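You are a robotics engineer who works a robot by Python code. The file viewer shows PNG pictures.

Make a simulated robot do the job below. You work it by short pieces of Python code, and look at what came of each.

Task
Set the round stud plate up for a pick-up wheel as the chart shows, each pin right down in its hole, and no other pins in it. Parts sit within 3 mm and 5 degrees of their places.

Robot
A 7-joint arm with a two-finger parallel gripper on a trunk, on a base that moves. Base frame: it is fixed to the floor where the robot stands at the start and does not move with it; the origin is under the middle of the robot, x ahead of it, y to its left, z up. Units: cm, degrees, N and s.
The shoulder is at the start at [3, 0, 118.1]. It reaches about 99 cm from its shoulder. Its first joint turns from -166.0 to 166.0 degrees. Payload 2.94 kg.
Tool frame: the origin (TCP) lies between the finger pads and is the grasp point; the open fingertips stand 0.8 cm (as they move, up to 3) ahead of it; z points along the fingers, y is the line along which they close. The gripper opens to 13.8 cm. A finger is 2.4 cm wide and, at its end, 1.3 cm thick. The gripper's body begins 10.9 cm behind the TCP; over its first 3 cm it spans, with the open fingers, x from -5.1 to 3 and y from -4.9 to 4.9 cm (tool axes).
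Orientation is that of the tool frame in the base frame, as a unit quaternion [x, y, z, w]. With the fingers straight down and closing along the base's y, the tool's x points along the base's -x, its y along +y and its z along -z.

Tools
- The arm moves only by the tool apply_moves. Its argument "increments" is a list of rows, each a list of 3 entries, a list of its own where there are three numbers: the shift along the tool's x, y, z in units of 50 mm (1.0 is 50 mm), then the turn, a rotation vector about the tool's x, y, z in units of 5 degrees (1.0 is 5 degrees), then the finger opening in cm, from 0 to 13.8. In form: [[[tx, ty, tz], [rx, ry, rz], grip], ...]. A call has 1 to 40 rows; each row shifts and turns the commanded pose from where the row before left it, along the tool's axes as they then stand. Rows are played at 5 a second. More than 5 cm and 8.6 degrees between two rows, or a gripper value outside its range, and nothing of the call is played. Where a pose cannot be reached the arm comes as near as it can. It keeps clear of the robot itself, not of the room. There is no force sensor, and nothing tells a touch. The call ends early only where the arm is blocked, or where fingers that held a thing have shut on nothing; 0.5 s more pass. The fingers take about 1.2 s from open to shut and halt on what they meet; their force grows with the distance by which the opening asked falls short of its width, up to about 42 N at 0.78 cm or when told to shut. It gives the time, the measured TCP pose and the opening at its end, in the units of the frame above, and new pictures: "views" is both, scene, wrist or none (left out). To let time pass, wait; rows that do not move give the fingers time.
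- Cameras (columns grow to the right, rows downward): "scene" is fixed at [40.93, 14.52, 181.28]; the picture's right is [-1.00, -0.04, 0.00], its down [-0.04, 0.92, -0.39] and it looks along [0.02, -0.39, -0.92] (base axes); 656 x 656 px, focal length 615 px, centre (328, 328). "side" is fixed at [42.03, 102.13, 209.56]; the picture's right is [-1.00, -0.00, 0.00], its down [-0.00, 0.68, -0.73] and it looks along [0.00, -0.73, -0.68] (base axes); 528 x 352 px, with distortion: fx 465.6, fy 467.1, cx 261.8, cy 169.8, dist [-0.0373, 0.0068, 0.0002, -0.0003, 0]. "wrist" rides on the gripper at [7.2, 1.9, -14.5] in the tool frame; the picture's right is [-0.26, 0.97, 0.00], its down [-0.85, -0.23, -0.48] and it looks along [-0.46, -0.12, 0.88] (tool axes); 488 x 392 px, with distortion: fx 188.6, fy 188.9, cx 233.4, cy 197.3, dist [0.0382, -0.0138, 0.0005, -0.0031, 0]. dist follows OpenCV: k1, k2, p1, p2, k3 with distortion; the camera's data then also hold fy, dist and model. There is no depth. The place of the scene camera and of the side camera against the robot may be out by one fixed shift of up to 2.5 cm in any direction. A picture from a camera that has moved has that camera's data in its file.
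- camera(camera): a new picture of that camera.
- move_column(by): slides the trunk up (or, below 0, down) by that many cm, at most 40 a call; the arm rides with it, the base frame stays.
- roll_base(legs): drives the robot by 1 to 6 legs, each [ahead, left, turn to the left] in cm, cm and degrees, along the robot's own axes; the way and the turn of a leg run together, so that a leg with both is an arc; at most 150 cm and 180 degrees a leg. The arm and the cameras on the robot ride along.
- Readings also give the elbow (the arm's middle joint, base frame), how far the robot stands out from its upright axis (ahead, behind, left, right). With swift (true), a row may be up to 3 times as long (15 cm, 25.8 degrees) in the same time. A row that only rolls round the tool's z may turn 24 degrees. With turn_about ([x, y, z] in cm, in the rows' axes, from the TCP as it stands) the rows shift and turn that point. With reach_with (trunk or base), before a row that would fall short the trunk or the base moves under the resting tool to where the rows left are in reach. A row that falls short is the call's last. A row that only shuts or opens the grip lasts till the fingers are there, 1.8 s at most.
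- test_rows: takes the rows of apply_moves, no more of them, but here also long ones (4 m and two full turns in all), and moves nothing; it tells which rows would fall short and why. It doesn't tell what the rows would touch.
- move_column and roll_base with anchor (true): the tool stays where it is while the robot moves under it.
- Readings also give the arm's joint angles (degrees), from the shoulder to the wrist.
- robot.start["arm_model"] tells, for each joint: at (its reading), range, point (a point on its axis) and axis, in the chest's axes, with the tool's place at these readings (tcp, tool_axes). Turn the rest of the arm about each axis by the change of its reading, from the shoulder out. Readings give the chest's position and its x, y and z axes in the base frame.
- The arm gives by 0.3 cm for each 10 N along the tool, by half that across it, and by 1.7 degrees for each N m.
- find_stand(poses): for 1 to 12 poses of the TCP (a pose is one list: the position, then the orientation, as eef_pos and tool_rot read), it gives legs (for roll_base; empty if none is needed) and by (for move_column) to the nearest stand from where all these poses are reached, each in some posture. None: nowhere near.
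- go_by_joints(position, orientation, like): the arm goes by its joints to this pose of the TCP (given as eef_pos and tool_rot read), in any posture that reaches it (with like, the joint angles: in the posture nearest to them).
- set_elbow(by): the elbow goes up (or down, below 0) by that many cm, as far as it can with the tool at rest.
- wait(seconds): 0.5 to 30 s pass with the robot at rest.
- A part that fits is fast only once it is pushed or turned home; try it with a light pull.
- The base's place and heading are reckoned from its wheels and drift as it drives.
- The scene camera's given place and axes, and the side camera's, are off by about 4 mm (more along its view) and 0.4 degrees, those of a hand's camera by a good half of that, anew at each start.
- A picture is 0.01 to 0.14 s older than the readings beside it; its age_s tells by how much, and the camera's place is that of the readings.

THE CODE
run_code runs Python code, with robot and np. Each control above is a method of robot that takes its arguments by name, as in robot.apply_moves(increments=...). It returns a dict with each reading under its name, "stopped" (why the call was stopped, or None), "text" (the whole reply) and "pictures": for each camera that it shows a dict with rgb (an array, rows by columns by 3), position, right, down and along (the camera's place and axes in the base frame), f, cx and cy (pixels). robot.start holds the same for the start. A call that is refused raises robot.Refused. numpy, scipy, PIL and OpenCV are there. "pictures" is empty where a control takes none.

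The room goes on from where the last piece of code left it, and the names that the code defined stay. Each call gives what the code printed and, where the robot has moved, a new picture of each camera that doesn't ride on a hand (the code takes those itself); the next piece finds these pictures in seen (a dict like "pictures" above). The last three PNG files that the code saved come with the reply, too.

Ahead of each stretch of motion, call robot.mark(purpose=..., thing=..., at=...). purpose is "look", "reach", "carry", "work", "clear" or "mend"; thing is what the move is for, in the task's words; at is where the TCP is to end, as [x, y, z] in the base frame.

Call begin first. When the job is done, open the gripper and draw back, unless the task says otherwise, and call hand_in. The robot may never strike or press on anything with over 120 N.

Request:
begin()

```text
The code runs in /workdir/runs/start0.
t: 0.0
eef_pos: [15.74, -31.71, 120.02]
tool_rot: [0.0, 1.0, -0.001, 0.0]
grip_width: 13.79
joint angles: [-0.5, -13.3, -59.4, 113.0, -11.9, 74.2, -54.9]
elbow: [-3.58, -2.8, 153.34]
trunk travel left (down, up): [-40.1, 5.3]
robot x, y, heading: [-0.44, -0.38, -0.0]
stands out: [28.3, 28.3, 28.3, 41.0]
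chest position: [0.13, 0.01, 118.03]
chest axes: [[1.0, 0.0, 0.0], [0.0, 1.0, 0.0], [0.0, 0.0, 1.0]]
at 0 s; pictures: scene, side
```

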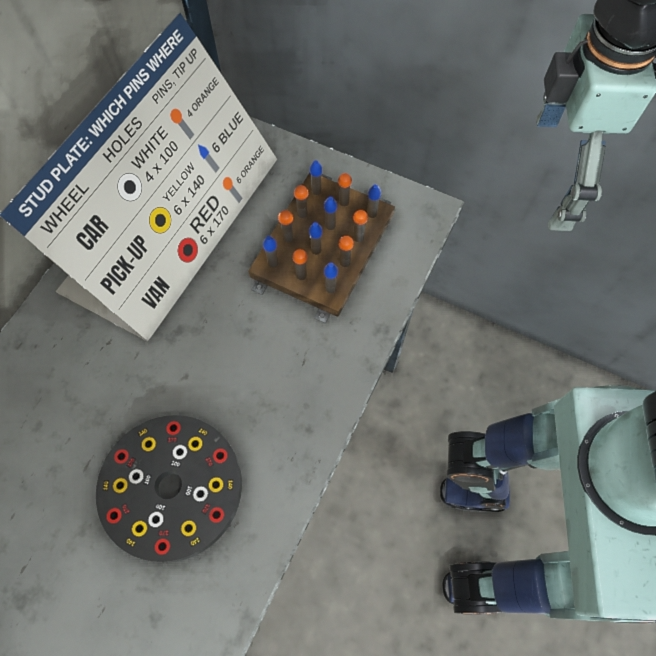

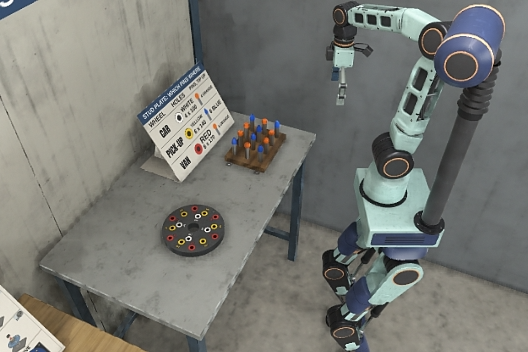

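```python
import numpy as np, cv2
from PIL import Image
print(robot.start.keys())
print(robot.start['text'])
print(robot.start['arm_model'])
P0=robot.start['pictures']
for k,v in P0.items():
    print(k,{a:b for a,b in v.items() if a!='rgb'})
def crop(img,x0,y0,x1,y1,s,name):
    c=cv2.resize(img[y0:y1,x0:x1],None,fx=s,fy=s,interpolation=cv2.INTER_CUBIC)
    Image.fromarray(c).save(name)
crop(P0['scene']['rgb'],235,145,410,330,6,'a.png')
crop(P0['scene']['rgb'],85,400,255,570,6,'b.png')
crop(P0['side']['rgb'],150,95,300,265,6,'c.png')
```

```text
dict_keys(['stopped', 'text', 't', 'eef_pos', 'tool_rot', 'grip_width', 'joint angles', 'elbow', 'trunk travel left (down, up)', 'robot x, y, heading', 'stands out', 'chest position', 'chest axes', 'pictures', 'arm_model'])
t: 0.0
eef_pos: [15.74, -31.71, 120.02]
tool_rot: [0.0, 1.0, -0.001, 0.0]
grip_width: 13.79
joint angles: [-0.5, -13.3, -59.4, 113.0, -11.9, 74.2, -54.9]
elbow: [-3.58, -2.8, 153.34]
trunk travel left (down, up): [-40.1, 5.3]
robot x, y, heading: [-0.44, -0.38, -0.0]
stands out: [28.3, 28.3, 28.3, 41.0]
chest position: [0.13, 0.01, 118.03]
chest axes: [[1.0, 0.0, 0.0], [0.0, 1.0, 0.0], [0.0, 0.0, 1.0]]
{'at': [-0.54, -13.33, -59.37, 113.0, -11.89, 74.23, -54.86], 'range': [[-164.0, 164.0], [-84.0, 118.0], [-147.0, 147.0], [2.0, 147.0], [-164.0, 164.0], [-115.0, 115.0], [-172.0, 172.0]], 'point': [[3.0, 0.0, -14.0], [3.0, 0.0, 0.0], [0.51, -0.02, 10.51], [-3.57, -3.01, 35.43], [2.58, -12.97, 35.61], [15.76, -31.7, 29.13], [15.76, -31.69, 22.13]], 'axis': [[0.0, 0.0, -1.0], [-0.0094, 1.0, 0.0], [-0.2305, -0.0022, 0.9731], [0.8324, 0.5174, 0.1983], [0.5539, -0.7869, -0.272], [0.8177, 0.5756, 0.0001], [-0.0001, 0.0003, -1.0]], 'slides': [False, False, False, False, False, False, False], 'tcp': [15.76, -31.69, 1.93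], 'tool_axes': [[-1.0, 0.0, 0.0001], [0.0, 1.0, 0.0003], [-0.0001, 0.0003, -1.0]]}
scene {'position': array([ 40.93,  14.52, 181.28]), 'right': array([-0.9991, -0.0417,  0.    ]), 'down': array([-0.0384,  0.9198, -0.3906]), 'along': array([ 0.0163, -0.3902, -0.9206]), 'f': 614.6, 'cx': 328.0, 'cy': 328.0, 'age_s': 0.11}
wrist {'position': array([  8.65, -29.77, 134.48]), 'right': array([2.633e-01, 9.648e-01, 1.000e-04]), 'down': array([ 0.8488, -0.2317,  0.4753]), 'along': array([ 0.4585, -0.125 , -0.8799]), 'f': 188.6, 'cx': 233.4, 'cy': 197.3, 'fy': 188.9, 'dist': array([ 0.0382, -0.0138,  0.0005, -0.0031,  0.    ]), 'model': 'radial', 'age_s': 0.094}
side {'position': array([ 42.03, 102.13, 209.56]), 'right': array([-1.    , -0.0018,  0.    ]), 'down': array([-0.0012,  0.6793, -0.7339]), 'along': array([ 0.0013, -0.7339, -0.6793]), 'f': 465.6, 'cx': 261.8, 'cy': 169.8, 'fy': 467.1, 'dist': array([-0.0373,  0.0068,  0.0002, -0.0003,  0.    ]), 'model': 'radial', 'age_s': 0.095}
at 0 s; pictures: a.png, b.png, c.png
```

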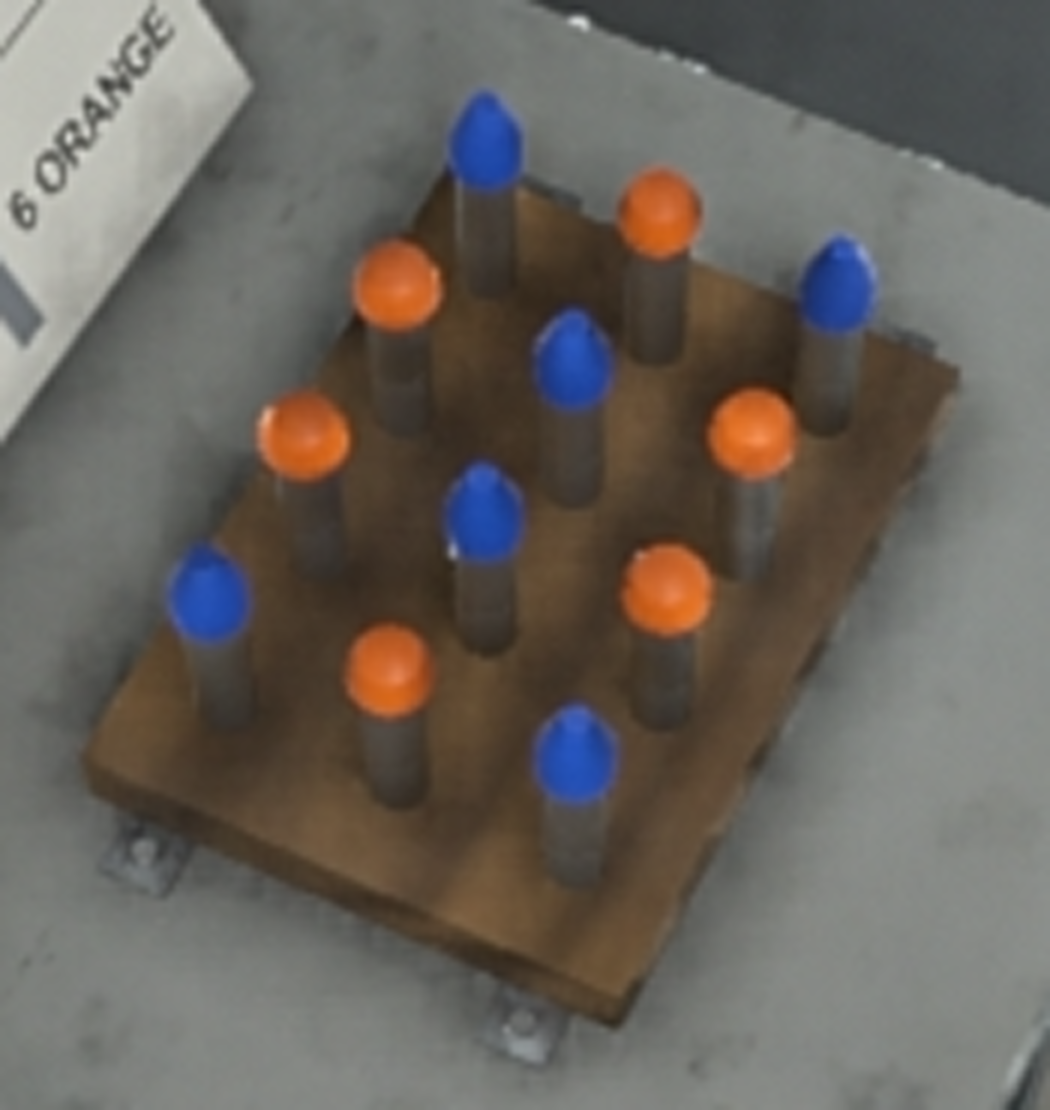

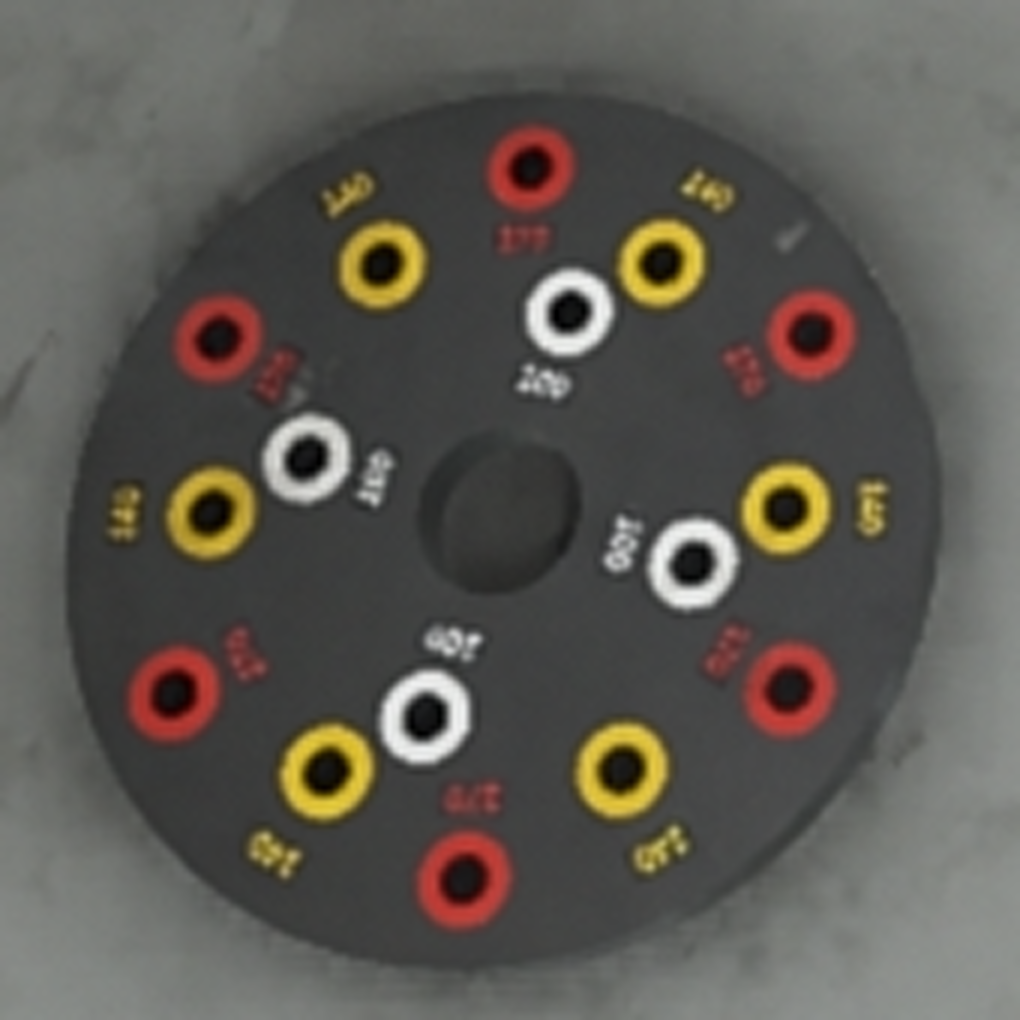

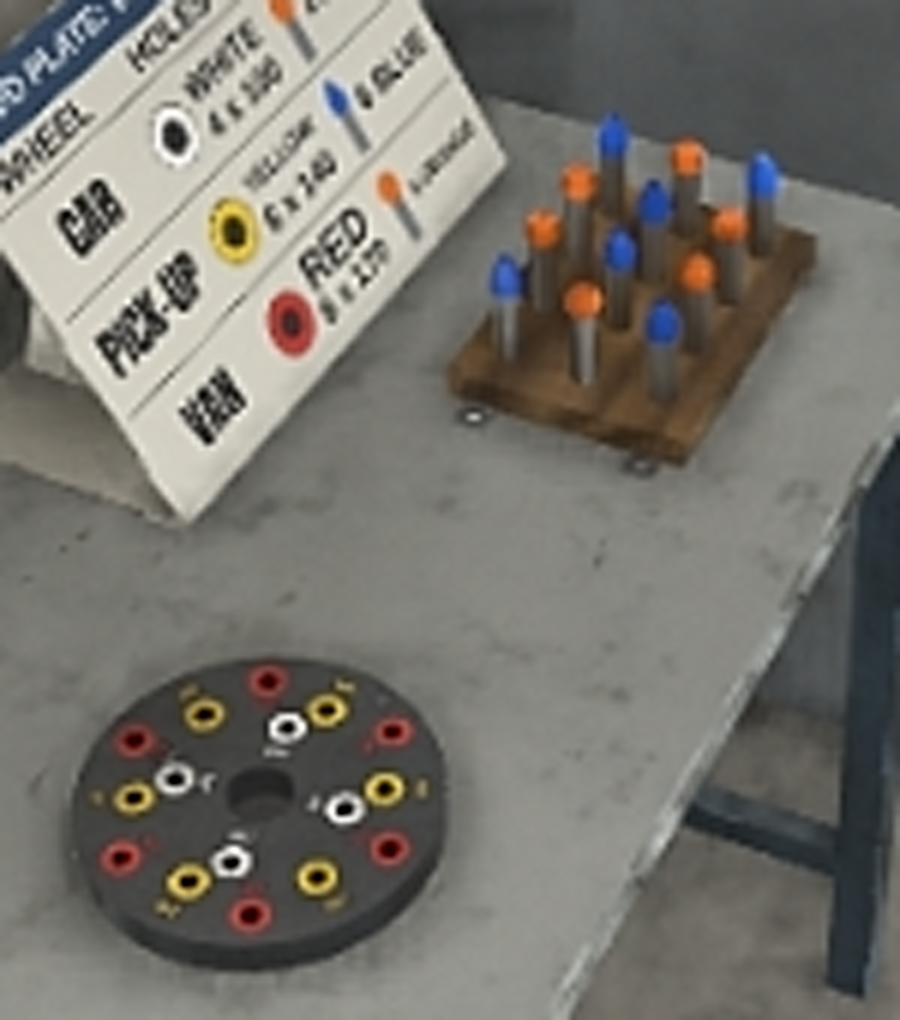

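```python
from scipy.spatial.transform import Rotation as Rot
from scipy import ndimage as ndi
from scipy.optimize import least_squares
def avg(cam,n=6):
    ps=[robot.camera(camera=cam)['pictures'][cam] for i in range(n)]
    p=dict(ps[-1]); p['rgb']=np.mean([q['rgb'].astype(float) for q in ps],0).round().astype(np.uint8)
    return p
S=avg('scene'); D=avg('side'); W=avg('wrist',3)
def Kd(p):
    K=np.array([[p['f'],0,p['cx']],[0,p.get('fy',p['f']),p['cy']],[0,0,1.]])
    return K,np.array(p.get('dist',np.zeros(5)),float)
def Rc(p):
    R=np.array([p['right'],p['down'],p['along']],float)
    u,s,vt=np.linalg.svd(R); return u@vt
def ray(p,uv):
    K,d=Kd(p)
    n=cv2.undistortPointsIter(np.array(uv,float).reshape(-1,1,2),K,d,None,None,(3,50,1e-9)).reshape(-1,2)
    r=np.c_[n,np.ones(len(n))]@Rc(p)
    r/=np.linalg.norm(r,axis=1)[:,None]
    return r[0] if np.ndim(uv)==1 else r
def proj(p,X):
    K,d=Kd(p)
    Xc=(np.array(X,float).reshape(-1,3)-p['position'])@Rc(p).T
    uv=cv2.projectPoints(Xc,np.zeros(3),np.zeros(3),K,d)[0].reshape(-1,2)
    return uv[0] if np.ndim(X)==1 else uv
def tri(obs):
    A=np.zeros((3,3));b=np.zeros(3)
    for p,uv in obs:
        r=ray(p,uv);M=np.eye(3)-np.outer(r,r);A+=M;b+=M@p['position']
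    X=np.linalg.solve(A,b)
    return X,[np.round(proj(p,X)-uv,2) for p,uv in obs]
def onz(p,uv,z):
    r=ray(p,uv); return p['position']+r*(z-p['position'][2])/r[2]
def ringc(img,uv,r=9):
    im=img.astype(float); y=(im[...,0]+im[...,1])/2-im[...,2]
    c=np.array(uv,float)
    yy,xx=np.mgrid[:im.shape[0],:im.shape[1]]
    for i in range(4):
        m=((xx-c[0])**2+(yy-c[1])**2<r*r)*np.clip(y-25,0,None)
        c=np.array([(m*xx).sum(),(m*yy).sum()])/m.sum()
    return c
ys=[(382,264),(661,262),(786,508),(622,769),(327,772),(210,512)]
yd=[(204,714),(326,709),(384,789),(317,877),(189,881),(133,798)]
ys=[ringc(S['rgb'],(85+(a+.5)/6-.5,400+(b+.5)/6-.5)) for a,b in ys]
yd=[ringc(D['rgb'],(150+(a+.5)/6-.5,95+(b+.5)/6-.5),5) for a,b in yd]
H=[]
for a,b in zip(ys,yd):
    X,e=tri([(S,a),(D,b)]);H.append(X);print(X.round(2),e)
H=np.array(H);print(H.mean(0),np.linalg.norm(H-H.mean(0),axis=1))
bs=[(486,148),(838,292),(573,367),(484,519),(209,600),(576,761)]
bd=[(613,138),(763,178),(654,205),(621,253),(506,279),(662,325)]
B=[]
for a,b in zip(bs,bd):
    X,e=tri([(S,np.array([235+(a[0]+.5)/6-.5,145+(a[1]+.5)/6-.5])),(D,np.array([150+(b[0]+.5)/6-.5,95+(b[1]+.5)/6-.5]))]);B.append(X);print(X.round(2),e)
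B=np.array(B)
for n,a,b in [('rack corner',(626,995),(688,442)),('rack corner',(82,757),(447,372)),('rack c',(960,370),(818,233)),('screw',(143,851),(473,414)),('screw',(523,1023),(642,465))]:
    X,e=tri([(S,np.array([235+(a[0]+.5)/6-.5,145+(a[1]+.5)/6-.5])),(D,np.array([150+(b[0]+.5)/6-.5,95+(b[1]+.5)/6-.5]))]);print(n,X.round(2),e)
for n,a,b in [('chart top r',(180,14),(201,62)),('chart top l',(1,215),(137,113)),('chart bot r',(277,158),(234,121)),('chart bot l',(148,340),(181,182)),('table corner',(463,202),(316,133))]:
    X,e=tri([(S,np.array(a,float)),(D,np.array(b,float))]);print(n,X.round(2),e)
crop(W['rgb'],0,0,488,392,2,'a.png')
crop(S['rgb'],235,145,410,330,6,'b.png')
crop(S['rgb'],0,0,300,350,3,'c.png')
```

```text
[68.64 -4.19 90.72] [array([-1.94, -0.41]), array([0.81, 0.24])]
[61.68 -4.5  90.8 ] [array([-1.44, -0.25]), array([0.61, 0.14])]
[57.99  1.29 90.73] [array([-1.75, -0.25]), array([0.75, 0.14])]
[61.16  7.44 90.6 ] [array([-1.61, -0.23]), array([0.69, 0.14])]
[68.09  7.76 90.59] [array([-1.74, -0.3 ]), array([0.73, 0.2 ])]
[71.78  1.96 90.62] [array([-1.38, -0.28]), array([0.57, 0.18])]
[64.89142562  1.62750978 90.67810791] [6.91764473 6.91713708 6.90606414 6.9071746  6.91517264 6.89668057]
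[ 46.   -49.35  97.82] [array([-2.06, -0.23]), array([0.85, 0.07])]
[ 36.14 -44.82  97.98] [array([-1.54,  0.03]), array([ 0.63, -0.04])]
[ 43.26 -42.44  97.55] [array([-1.78, -0.13]), array([0.74, 0.03])]
[ 45.38 -37.72  97.33] [array([-1.53, -0.15]), array([0.64, 0.05])]
[ 52.54 -34.94  97.41] [array([-2.05, -0.36]), array([0.85, 0.14])]
[ 42.69 -30.52  97.42] [array([-1.8 , -0.11]), array([0.75, 0.02])]
rack corner [ 41.12 -26.97  90.85] [array([-1.37, -0.06]), array([0.59, 0.01])]
rack corner [ 56.59 -33.78  90.61] [array([-1.91, -0.37]), array([0.81, 0.17])]
rack c [ 32.26 -46.44  92.14] [array([-1.46,  0.09]), array([ 0.61, -0.07])]
screw [ 54.91 -31.89  88.69] [array([-1.81, -0.31]), array([0.78, 0.14])]
screw [ 43.96 -26.9   88.93] [array([-1.67, -0.12]), array([0.72, 0.03])]
chart top r [ 66.8  -64.83 114.03] [array([-0.47, -0.31]), array([0.16, 0.11])]
chart top l [ 84.54 -27.4  115.56] [array([-4.38, -2.36]), array([1.33, 1.  ])]
chart bot r [ 53.76 -57.86  89.67] [array([-2.39, -0.48]), array([1.02, 0.19])]
chart bot l [ 71.94 -21.41  88.87] [array([-1.96, -0.55]), array([0.82, 0.29])]
table corner [ 19.85 -49.14  90.24] [array([-0.43,  0.08]), array([ 0.18, -0.05])]
at 0 s; pictures: a.png, b.png, c.png
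```

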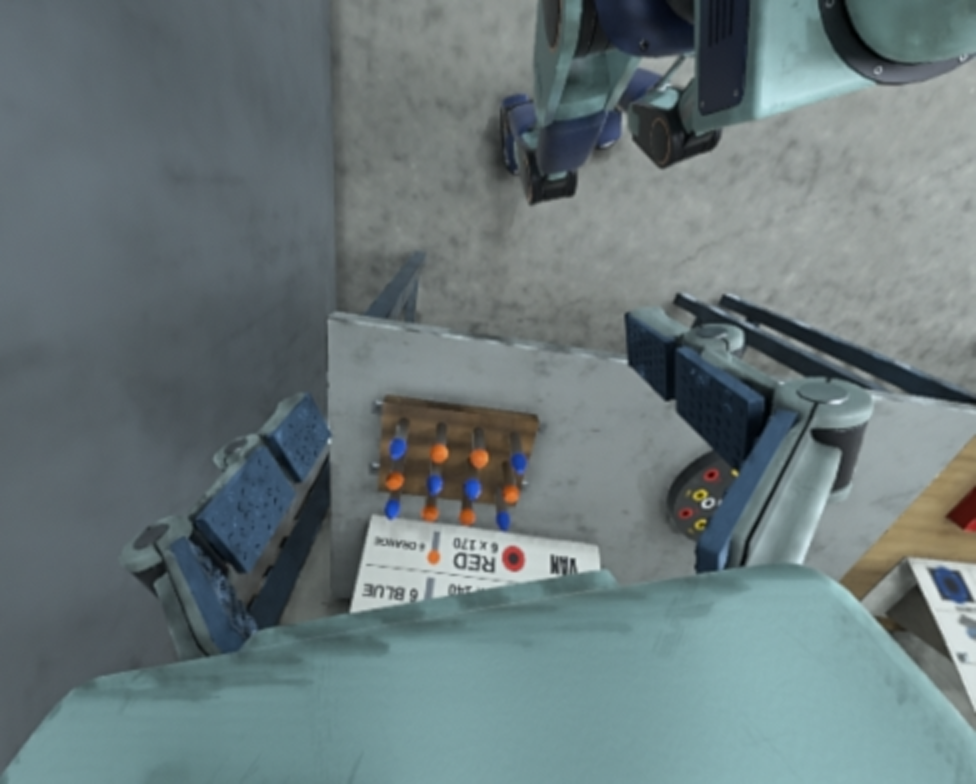

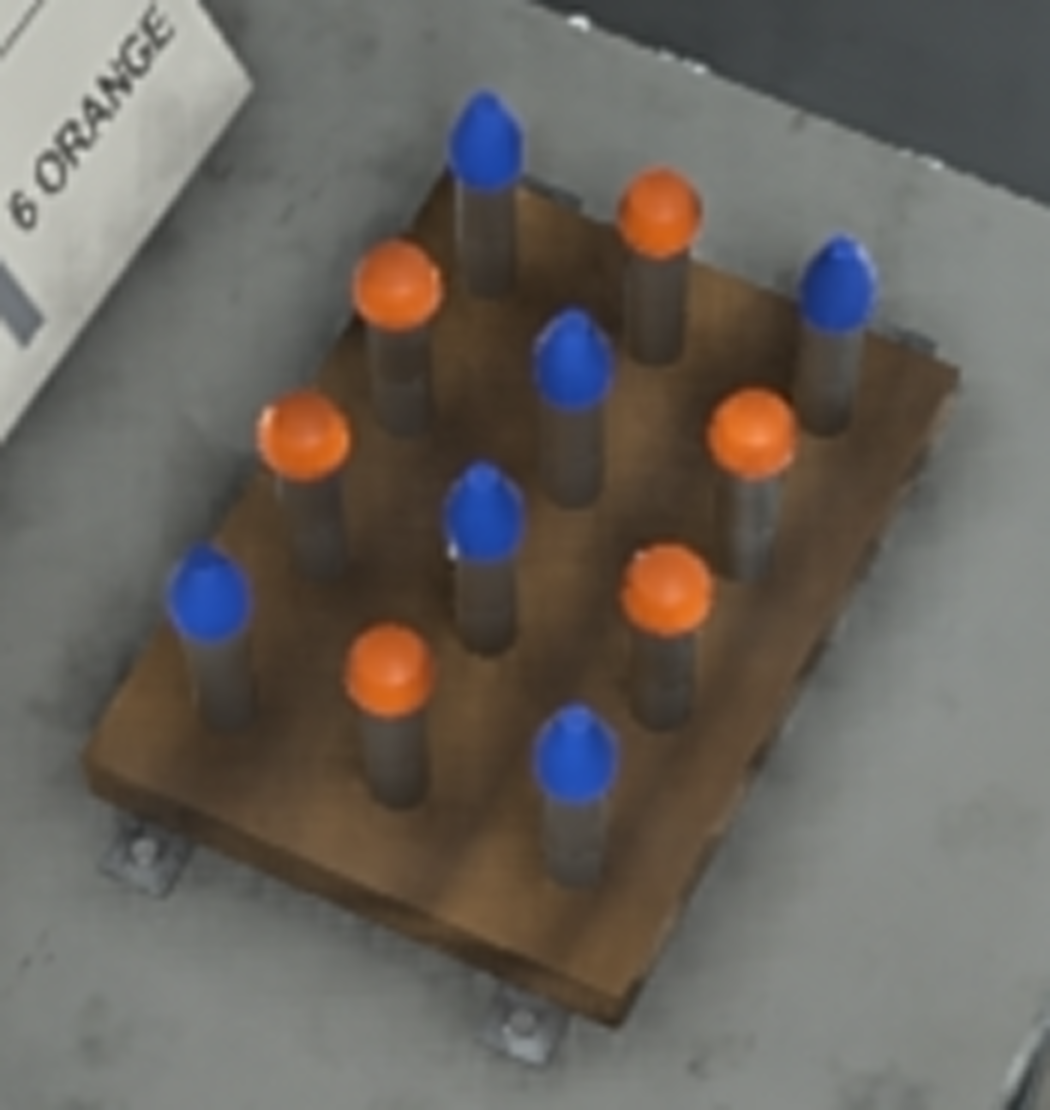

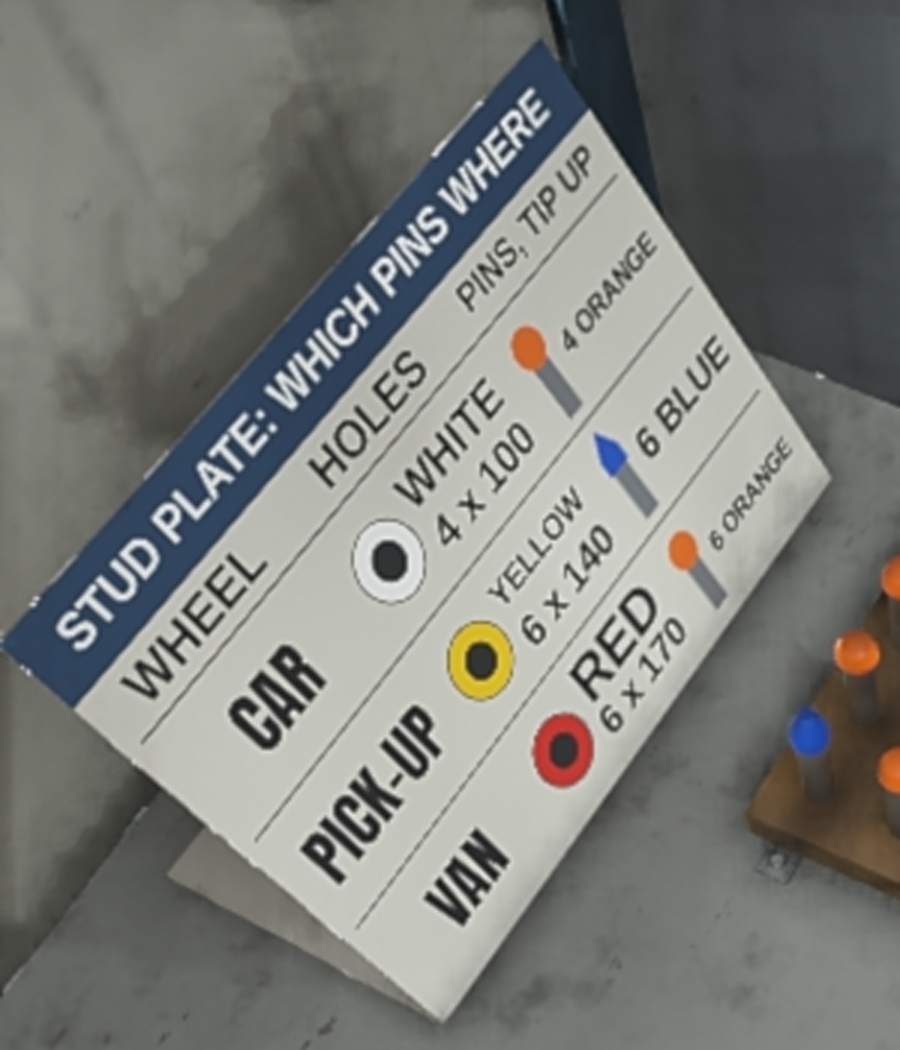

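```python
r=robot.camera(camera='wrist');print(r['text'],r.keys())
print({a:b for a,b in W.items() if a!='rgb'})
im=cv2.resize(W['rgb'][180:290,170:390],None,fx=5,fy=5,interpolation=cv2.INTER_CUBIC)
for X in list(B)+list(H):
    u=(proj(W,X)-[170,180]+.5)*5-.5
    cv2.circle(im,tuple(int(round(t)) for t in u),3,(0,255,0),-1)
Image.fromarray(im).save('a.png')
crop(S['rgb'],510,0,656,250,4,'b.png')
crop(D['rgb'],310,0,390,120,8,'c.png')
def Ryaw(y): return Rot.from_euler('z',y,degrees=True)*Rot.from_quat([0,1,0,0])
q=list(Ryaw(20).as_quat())
print(robot.find_stand(poses=[[*X[:2],98]+q for X in B]+[[*X[:2],98]+q for X in H]))
```

```text
taken dict_keys(['stopped', 'text', 'taken', 'pictures'])
{'position': array([  8.65, -29.77, 134.48]), 'right': array([2.633e-01, 9.648e-01, 1.000e-04]), 'down': array([ 0.8488, -0.2317,  0.4753]), 'along': array([ 0.4585, -0.125 , -0.8799]), 'f': 188.6, 'cx': 233.4, 'cy': 197.3, 'fy': 188.9, 'dist': array([ 0.0382, -0.0138,  0.0005, -0.0031,  0.    ]), 'model': 'radial', 'age_s': 0.094}
{'stopped': None, 'text': 'legs: [[15.0, 0.0, 0.0]]\nby: 0.0', 'legs': [[15.0, 0.0, 0.0]], 'by': 0.0, 'pictures': {}}
at 0 s; pictures: scene, side, a.png, b.png, c.png
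```

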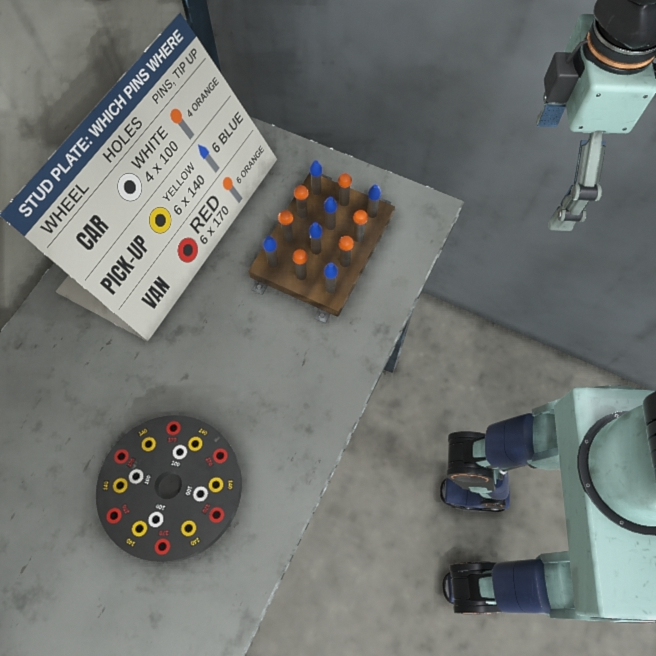

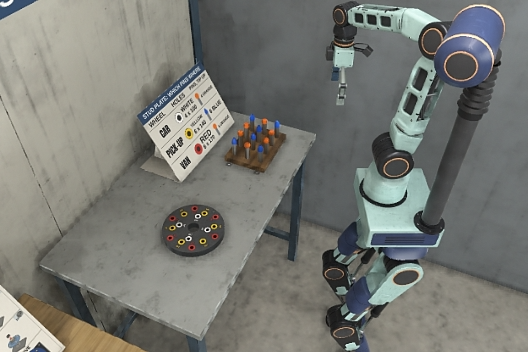

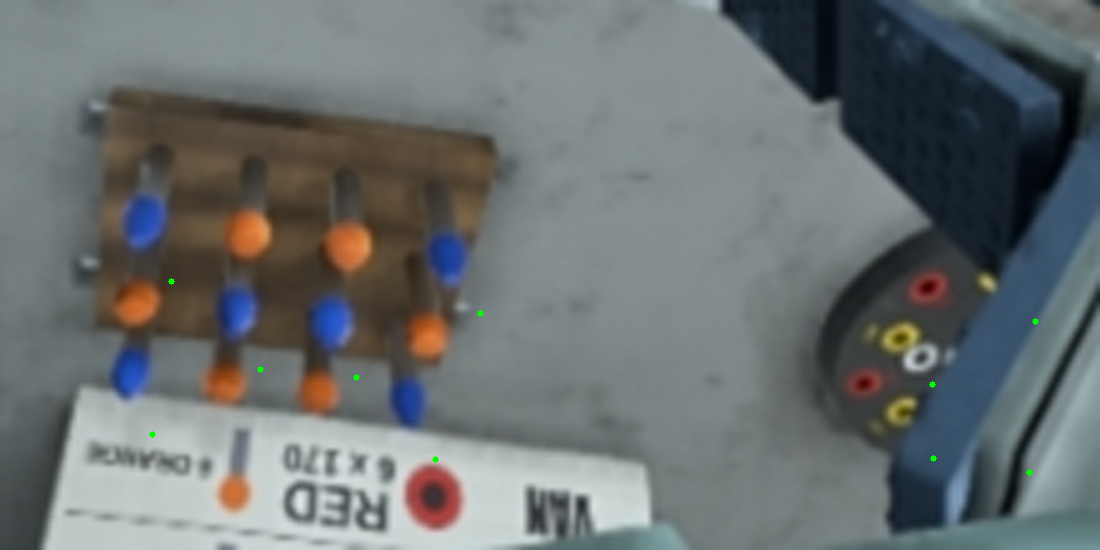

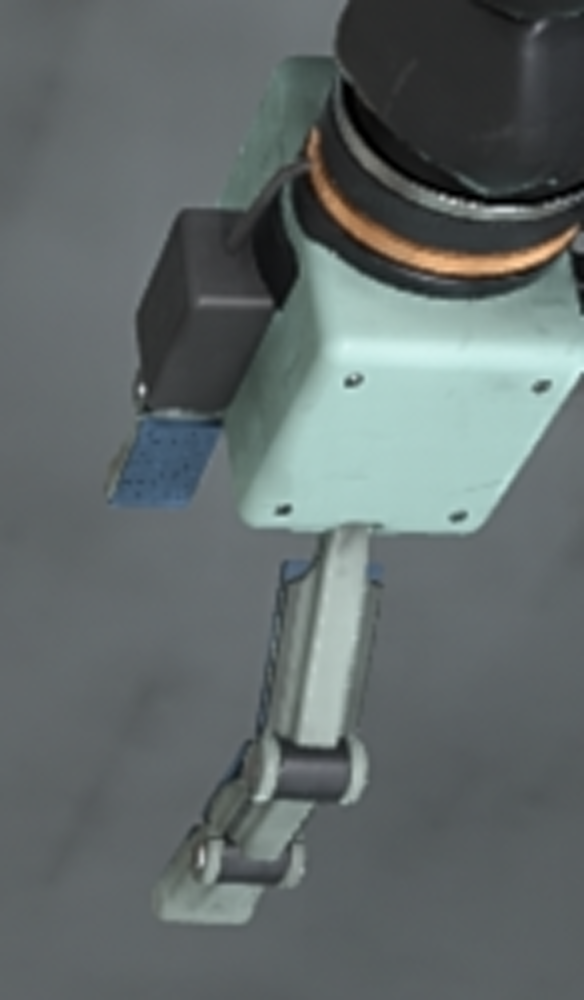

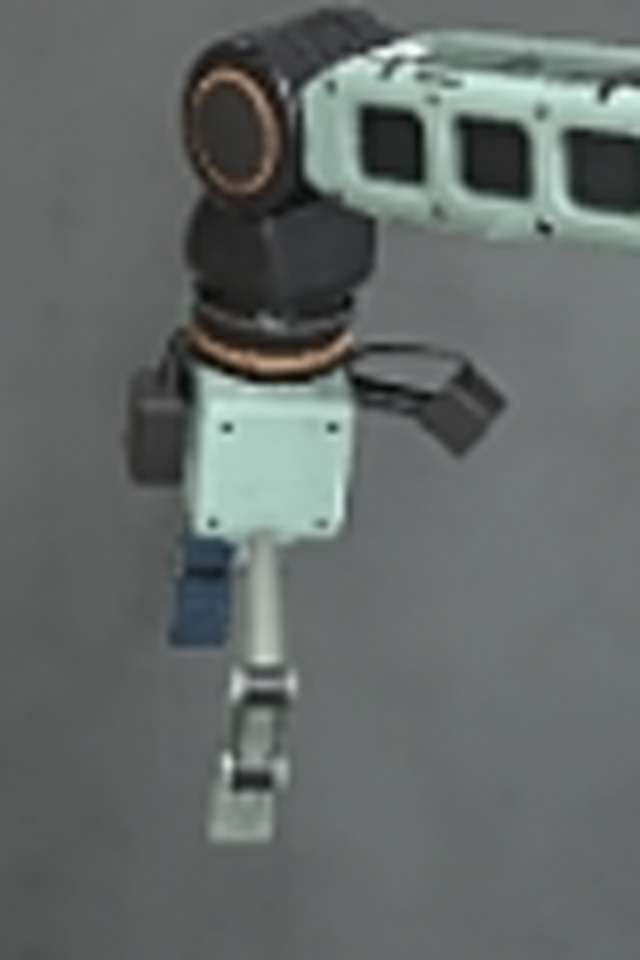

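```python
def score(img,kind):
    im=img.astype(float);R,G,Bc=im[...,0],im[...,1],im[...,2]
    if kind=='y': return np.clip((np.minimum(R,G*1.15)-Bc-25)/60,0,1)
    if kind=='r': return np.clip((R-1.15*G-20)/50,0,1)
    if kind=='w': return np.clip((np.minimum(np.minimum(R,G),Bc)-110)/70,0,1)
    if kind=='b': return np.clip((Bc-np.maximum(R,G)-20)/40,0,1)
    if kind=='o': return np.clip((R-Bc-75)/40,0,1)
def cen(img,kind,uv,r):
    s=score(img,kind);c=np.array(uv,float)
    yy,xx=np.mgrid[:s.shape[0],:s.shape[1]]
    for i in range(6):
        m=((xx-c[0])**2+(yy-c[1])**2<r*r)*s
        if m.sum()<1: return None
        c=np.array([(m*xx).sum(),(m*yy).sum()])/m.sum()
    return c
def un(a,o,s): return (np.array(a,float)+.5)/s-.5+o
obs=[] # (pic, camname, name, uv, sigma)
for i in range(6):
    obs.append((S,'scene','Y%d'%i,cen(S['rgb'],'y',ys[i],9.5),.15))
    obs.append((D,'side','Y%d'%i,cen(D['rgb'],'y',yd[i],5),.2))
    obs.append((S,'scene','B%d'%i,cen(S['rgb'],'b',un(bs[i],[235,145],6),12),.8))
    obs.append((D,'side','B%d'%i,cen(D['rgb'],'b',un(bd[i],[150,95],6),5),.5))
rs=[(531,168),(812,335),(790,689),(464,879),(174,693),(219,339)]
rd=[(268,681),(393,732),(390,849),(251,914),(121,857),(134,740)]
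os_=[(660,213),(397,285),(752,433),(304,436),(667,589),(390,669)]
od=[(687,158),(579,182),(730,225),(542,229),(697,271),(583,300)]
for i in range(6):
    obs.append((S,'scene','R%d'%i,cen(S['rgb'],'r',un(rs[i],[85,400],6),8.5),.25))
    obs.append((D,'side','R%d'%i,cen(D['rgb'],'r',un(rd[i],[150,95],6),4.5),.25))
    obs.append((S,'scene','O%d'%i,cen(S['rgb'],'o',un(os_[i],[235,145],6),10),.4))
    obs.append((D,'side','O%d'%i,cen(D['rgb'],'o',un(od[i],[150,95],6),4.5),.4))
for n,a in dict(B0=(130,372),B1=(145,220),B2=(237,311),B3=(332,321),B4=(408,400),B5=(448,257),O0=(137,302),O1=(225,383),O2=(248,233),O3=(318,393),O4=(348,246),O5=(427,336),Y1=(900,338),R1=(928,287),R0=(863,383)).items():
    obs.append((W,'wrist',n,cen(W['rgb'],n[0].lower(),un(a,[170,180],5),6),.5))
CS={'scene':0,'side':1,'wrist':2}
def corr(p,cam,c):
    k=CS[cam];d=c[6*k:6*k+6];R=Rc(p);q=dict(p)
    q['position']=p['position']+d[:3]@R+(c[18:21] if k<2 else 0)
    R2=Rot.from_rotvec(np.radians(d[3:])).as_matrix().T@R
    q['right'],q['down'],q['along']=R2
    return q
def points(x):
    pl=x[21:26];P={}
    for i in range(6):
        a=np.radians(pl[3]-60*i);P['Y%d'%i]=pl[:3]+7.0*pl[4]*np.array([np.cos(a),np.sin(a),0])
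        a=np.radians(pl[3]-60*i-30);P['R%d'%i]=pl[:3]+8.5*np.array([np.cos(a),np.sin(a),0])
        P['B%d'%i]=np.r_[x[28+2*i:30+2*i],x[26]]
        P['O%d'%i]=np.r_[x[40+2*i:42+2*i],x[27]]
    return P
sig=np.r_[[.3,.3,.5,.3,.3,.3]*2,.17,.17,.28,.17,.17,.17,1.3,1.3,1.3]
def res(x):
    P=points(x);out=[x[:21]/sig,[(x[25]-1)/.003]];cache={}
    for p,cam,n,uv,s in obs:
        if id(p) not in cache: cache[id(p)]=corr(p,cam,x)
        out.append((proj(cache[id(p)],P[n])-uv)/s)
    return np.concatenate(out)
O=np.array([onz(S,un(a,[235,145],6),97.5) for a in os_])
x0=np.r_[np.zeros(21),H.mean(0),-57,1,97.5,97.5,B[:,:2].ravel(),O[:,:2].ravel()]
sol=least_squares(res,x0);x=sol.x
np.set_printoptions(precision=2,suppress=True,linewidth=150)
print(sol.cost,len(sol.fun));print(x[:21]);print(x[21:28]);print(np.sqrt(np.diag(np.linalg.inv(sol.jac.T@sol.jac)))[18:30])
P=points(x)
for k in sorted(P):print(k,P[k])
Sc=corr(S,'scene',x);Dc=corr(D,'side',x);Wc=corr(W,'wrist',x)
print('finger tip +y outer',tri([(Sc,un((205,920),[510,0],4)),(Dc,un((241,840),[310,0],8))]))
print('finger tip -y inner',tri([(Sc,un((152,505),[510,0],4)),(Dc,un((197,645),[310,0],8))]))
```

```text
11.596157386298641 148
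[-0.01 -0.05  0.44  0.19 -0.04 -0.08  0.05  0.07 -0.37 -0.18  0.11 -0.   -0.01  0.03 -0.05 -0.07  0.02  0.06 -0.68  0.66 -1.6 ]
[ 64.37   1.66  87.49 -57.14   1.    93.74  93.82]
[0.52 0.46 0.51 0.33 0.28 0.34 0.18 0.   0.41 0.41 0.36 0.3 ]
B0 [ 45.27 -51.08  93.74]
B1 [ 35.18 -46.6   93.74]
B2 [ 42.46 -43.75  93.74]
B3 [ 44.66 -38.81  93.74]
B4 [ 51.92 -35.95  93.74]
B5 [ 41.89 -31.5   93.74]
O0 [ 40.28 -48.78  93.82]
O1 [ 47.45 -46.    93.82]
O2 [ 37.48 -41.62  93.82]
O3 [ 49.68 -40.97  93.82]
O4 [ 39.63 -36.56  93.82]
O5 [ 46.93 -33.78  93.82]
R0 [64.8  -6.83 87.49]
R1 [57.23 -2.95 87.49]
R2 [56.81  5.54 87.49]
R3 [63.95 10.15 87.49]
R4 [71.51  6.27 87.49]
R5 [71.94 -2.22 87.49]
Y0 [68.17 -4.23 87.49]
Y1 [61.18 -4.58 87.49]
Y2 [57.37  1.31 87.49]
Y3 [60.57  7.54 87.49]
Y4 [67.57  7.89 87.49]
Y5 [71.37  2.01 87.49]
finger tip +y outer (array([ 15.39, -24.11, 119.15]), [array([-0.5 ,  0.16]), array([ 0.15, -0.08])])
finger tip -y inner (array([ 15.45, -39.18, 119.06]), [array([-0.74,  0.32]), array([ 0.23, -0.13])])
at 0 s; pictures: none, as the robot has not moved
```

```python
from scipy.spatial.transform import Slerp
cmd_p=np.array([15.76,-31.70,120.0]);cmd_R=Ryaw(0);cmd_g=13.8
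def rows_for(poses,p=None,R=None):
    p=cmd_p if p is None else p;R=cmd_R if R is None else R;rows=[]
    for p2,R2,g in poses:
        rows.append([[float(t) for t in R.inv().apply(np.array(p2,float)-p)/5],[float(t) for t in np.degrees((R.inv()*R2).as_rotvec())/5],float(g)]);p,R=np.array(p2,float),R2
    return rows
for yaw in (20,-24.6):
    q=list(Ryaw(yaw).as_quat())
    print(robot.find_stand(poses=[[*P[k+str(i)][:2],95]+q for k in 'BY' for i in range(6)])['text'])
    for k in ['B0','B4','Y5','Y0','Y4']:
        t=robot.test_rows(increments=rows_for([([*P[k][:2],108],Ryaw(yaw),4),([*P[k][:2],93],Ryaw(yaw),4)]))
        print(k,t['text'])
for n,a,b in [('rack corner',(626,995),(688,442)),('rack corner',(82,757),(447,372)),('screw',(143,851),(473,414)),('screw',(523,1023),(642,465)),('tip5',(577,706),(662,298))]:
    print(n,tri([(Sc,un(a,[235,145],6)),(Dc,un(b,[150,95],6))]))
for n,a,b in [('chart top r',(180,14),(201,62)),('chart top l',(1,215),(137,113)),('chart bot r',(277,158),(234,121)),('chart bot l',(148,340),(181,182)),('table corner',(463,202),(316,133))]:
    print(n,tri([(Sc,np.array(a,float)),(Dc,np.array(b,float))]))
print(onz(Sc,(245,655),85),onz(Sc,(463,202),85))
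```

```text
legs: [[15.0, -7.5, 0.0]]
by: 0.0
B0 every row is in reach
B4 every row is in reach
Y5 every row is in reach
Y0 every row is in reach
Y4 every row is in reach
legs: [[15.0, -7.5, 0.0]]
by: 0.0
B0 every row is in reach
B4 every row is in reach
Y5 every row is in reach
Y0 every row is in reach
Y4 every row is in reach
rack corner (array([ 40.28, -27.69,  87.14]), [array([0.26, 0.01]), array([-0.11, -0.  ])])
rack corner (array([ 56.01, -34.49,  87.05]), [array([-0.07, -0.01]), array([0.03, 0.01])])
screw (array([ 54.31, -32.58,  85.08]), [array([-0.02, -0.  ]), array([0.01, 0.  ])])
screw (array([ 43.18, -27.59,  85.22]), [array([-0.02, -0.  ]), array([0.01, 0.  ])])
tip5 (array([ 41.9 , -32.06,  95.39]), [array([-0.03, -0.  ]), array([0.01, 0.  ])])
chart top r (array([ 66.3 , -65.55, 111.2 ]), [array([1.9 , 1.34]), array([-0.67, -0.47])])
chart top l (array([ 84.08, -27.37, 113.04]), [array([-2.08, -1.16]), array([0.63, 0.49])])
chart bot r (array([ 53.2 , -59.46,  85.61]), [array([-0.46, -0.1 ]), array([0.2 , 0.04])])
chart bot l (array([ 71.52, -21.69,  85.61]), [array([-0.12, -0.04]), array([0.05, 0.02])])
table corner (array([ 18.46, -51.01,  85.74]), [array([ 0.81, -0.15]), array([-0.34,  0.09])])
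[51.21 23.43 85.  ] [ 18.44 -51.49  85.  ]
at 0 s; pictures: scene, side
```

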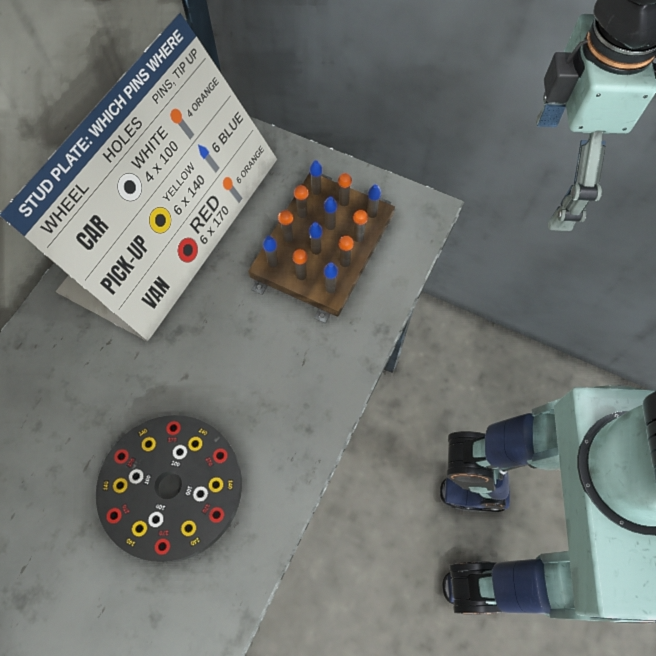

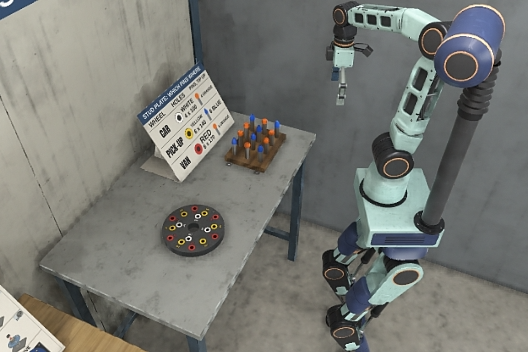

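```python
def path(pts,rad=4.0):
    pts=[np.array(p,float) for p in pts];out=[pts[0]]
    for i in range(1,len(pts)-1):
        a,b,c=pts[i-1:i+2];la,lc=np.linalg.norm(b-a),np.linalg.norm(c-b)
        rr=rad[i-1] if np.ndim(rad) else (rad,rad)
        ra=min(rr[0],la*(1 if i==1 else .5));rc=min(rr[1],lc*(1 if i==len(pts)-2 else .5))
        p0=b+(a-b)/la*ra;p2=b+(c-b)/lc*rc
        for t in np.linspace(0,1,20): out.append((1-t)**2*p0+2*t*(1-t)*b+t*t*p2)
    out.append(pts[-1]);return np.array(out)
def plan(wps,R=None,g=None,vmax=4.0,acc=1.0,rad=4.0,gwin=(0,.7)):
    C=path([cmd_p]+list(wps),rad);s=np.r_[0,np.cumsum(np.linalg.norm(np.diff(C,axis=0),axis=1))];L=s[-1]
    R=cmd_R if R is None else R;g=cmd_g if g is None else g
    n=1
    while True:
        v=np.minimum(vmax,acc*np.minimum(np.arange(n)+.7,np.arange(n)[::-1]+.7))
        if v.sum()>=L:break
        n+=1
    u=np.cumsum(v)/v.sum();sl=Slerp([0,1],Rot.concatenate([cmd_R,R]))
    return [(np.array([np.interp(t*L,s,C[:,k]) for k in range(3)]),sl(min(t,1)),cmd_g+(g-cmd_g)*np.clip((t-gwin[0])/(gwin[1]-gwin[0]),0,1)) for t in u]
LOG=[]
def run(poses,views='wrist'):
    global cmd_p,cmd_R,cmd_g,last
    r=robot.apply_moves(increments=rows_for(poses),views=views)
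    cmd_p,cmd_R,cmd_g=np.array(poses[-1][0],float),poses[-1][1],poses[-1][2];last=r;LOG.append((cmd_p.copy(),cmd_R,r))
    print('rows',len(poses),'stopped',r['stopped'],'t',r['t'],'cmd',cmd_p,'got',r['eef_pos'],'rot err',np.degrees((Rot.from_quat(r['tool_rot'])*cmd_R.inv()).as_rotvec()),'grip',r['grip_width'],'\n joints',r['joint angles'],'chest',r['chest position'])
    return r
YAW=20.5
tgt=np.r_[P['B5'][:2],102]
robot.mark(purpose='reach',thing='blue pin',at=[float(t) for t in tgt])
r=run(plan([tgt+[0,0,6],tgt],Ryaw(YAW),4.2,rad=[(10,5)]))
print(r['text'])
W1=avg('wrist',4);print({a:b for a,b in W1.items() if a!='rgb'})
def show(p,cam,name,box=None,s=2,pts=()):
    q=corr(p,cam,x);box=box or (0,0,p['rgb'].shape[1],p['rgb'].shape[0])
    im=cv2.resize(p['rgb'][box[1]:box[3],box[0]:box[2]],None,fx=s,fy=s,interpolation=cv2.INTER_CUBIC)
    for X in pts:
        u=(proj(q,X)-box[:2]+.5)*s-.5
        if np.abs(u).max()<5000: cv2.circle(im,tuple(int(round(t)) for t in u),2,(0,255,0),-1)
    Image.fromarray(im).save(name)
show(W1,'wrist','a.png',s=3,pts=list(P.values()))
```

```text
rows 12 stopped None t 2.8 cmd [ 41.89 -31.5  102.  ] got [42.0, -31.48, 102.04] rot err [-0.11 -0.02  0.01] grip 4.26 
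 joints [6.4, 36.0, -44.3, 99.3, 29.3, 56.8, -82.3] chest [0.12, 0.02, 118.01]
t: 2.8
eef_pos: [42.0, -31.48, 102.04]
tool_rot: [-0.178, 0.984, -0.001, 0.0]
grip_width: 4.26
joint angles: [6.4, 36.0, -44.3, 99.3, 29.3, 56.8, -82.3]
elbow: [25.54, -5.0, 145.73]
joints allow a turn about the tool's z of: [280.0, -160.0]
trunk travel left (down, up): [-40.1, 5.3]
robot x, y, heading: [-0.44, -0.38, -0.0]
stands out: [47.2, 28.3, 28.3, 36.9]
chest position: [0.12, 0.02, 118.01]
chest axes: [[1.0, 0.0, 0.0001], [0.0, 1.0, -0.0001], [-0.0001, 0.0001, 1.0]]
{'position': array([ 34.58, -32.07, 116.48]), 'right': array([-0.09,  1.  , -0.  ]), 'down': array([0.87, 0.08, 0.48]), 'along': array([ 0.48,  0.04, -0.88]), 'f': 188.6, 'cx': 233.4, 'cy': 197.3, 'fy': 188.9, 'dist': array([ 0.04, -0.01,  0.  , -0.  ,  0.  ]), 'model': 'radial', 'age_s': 0.085}
at 3 s; pictures: scene, side, a.png
```

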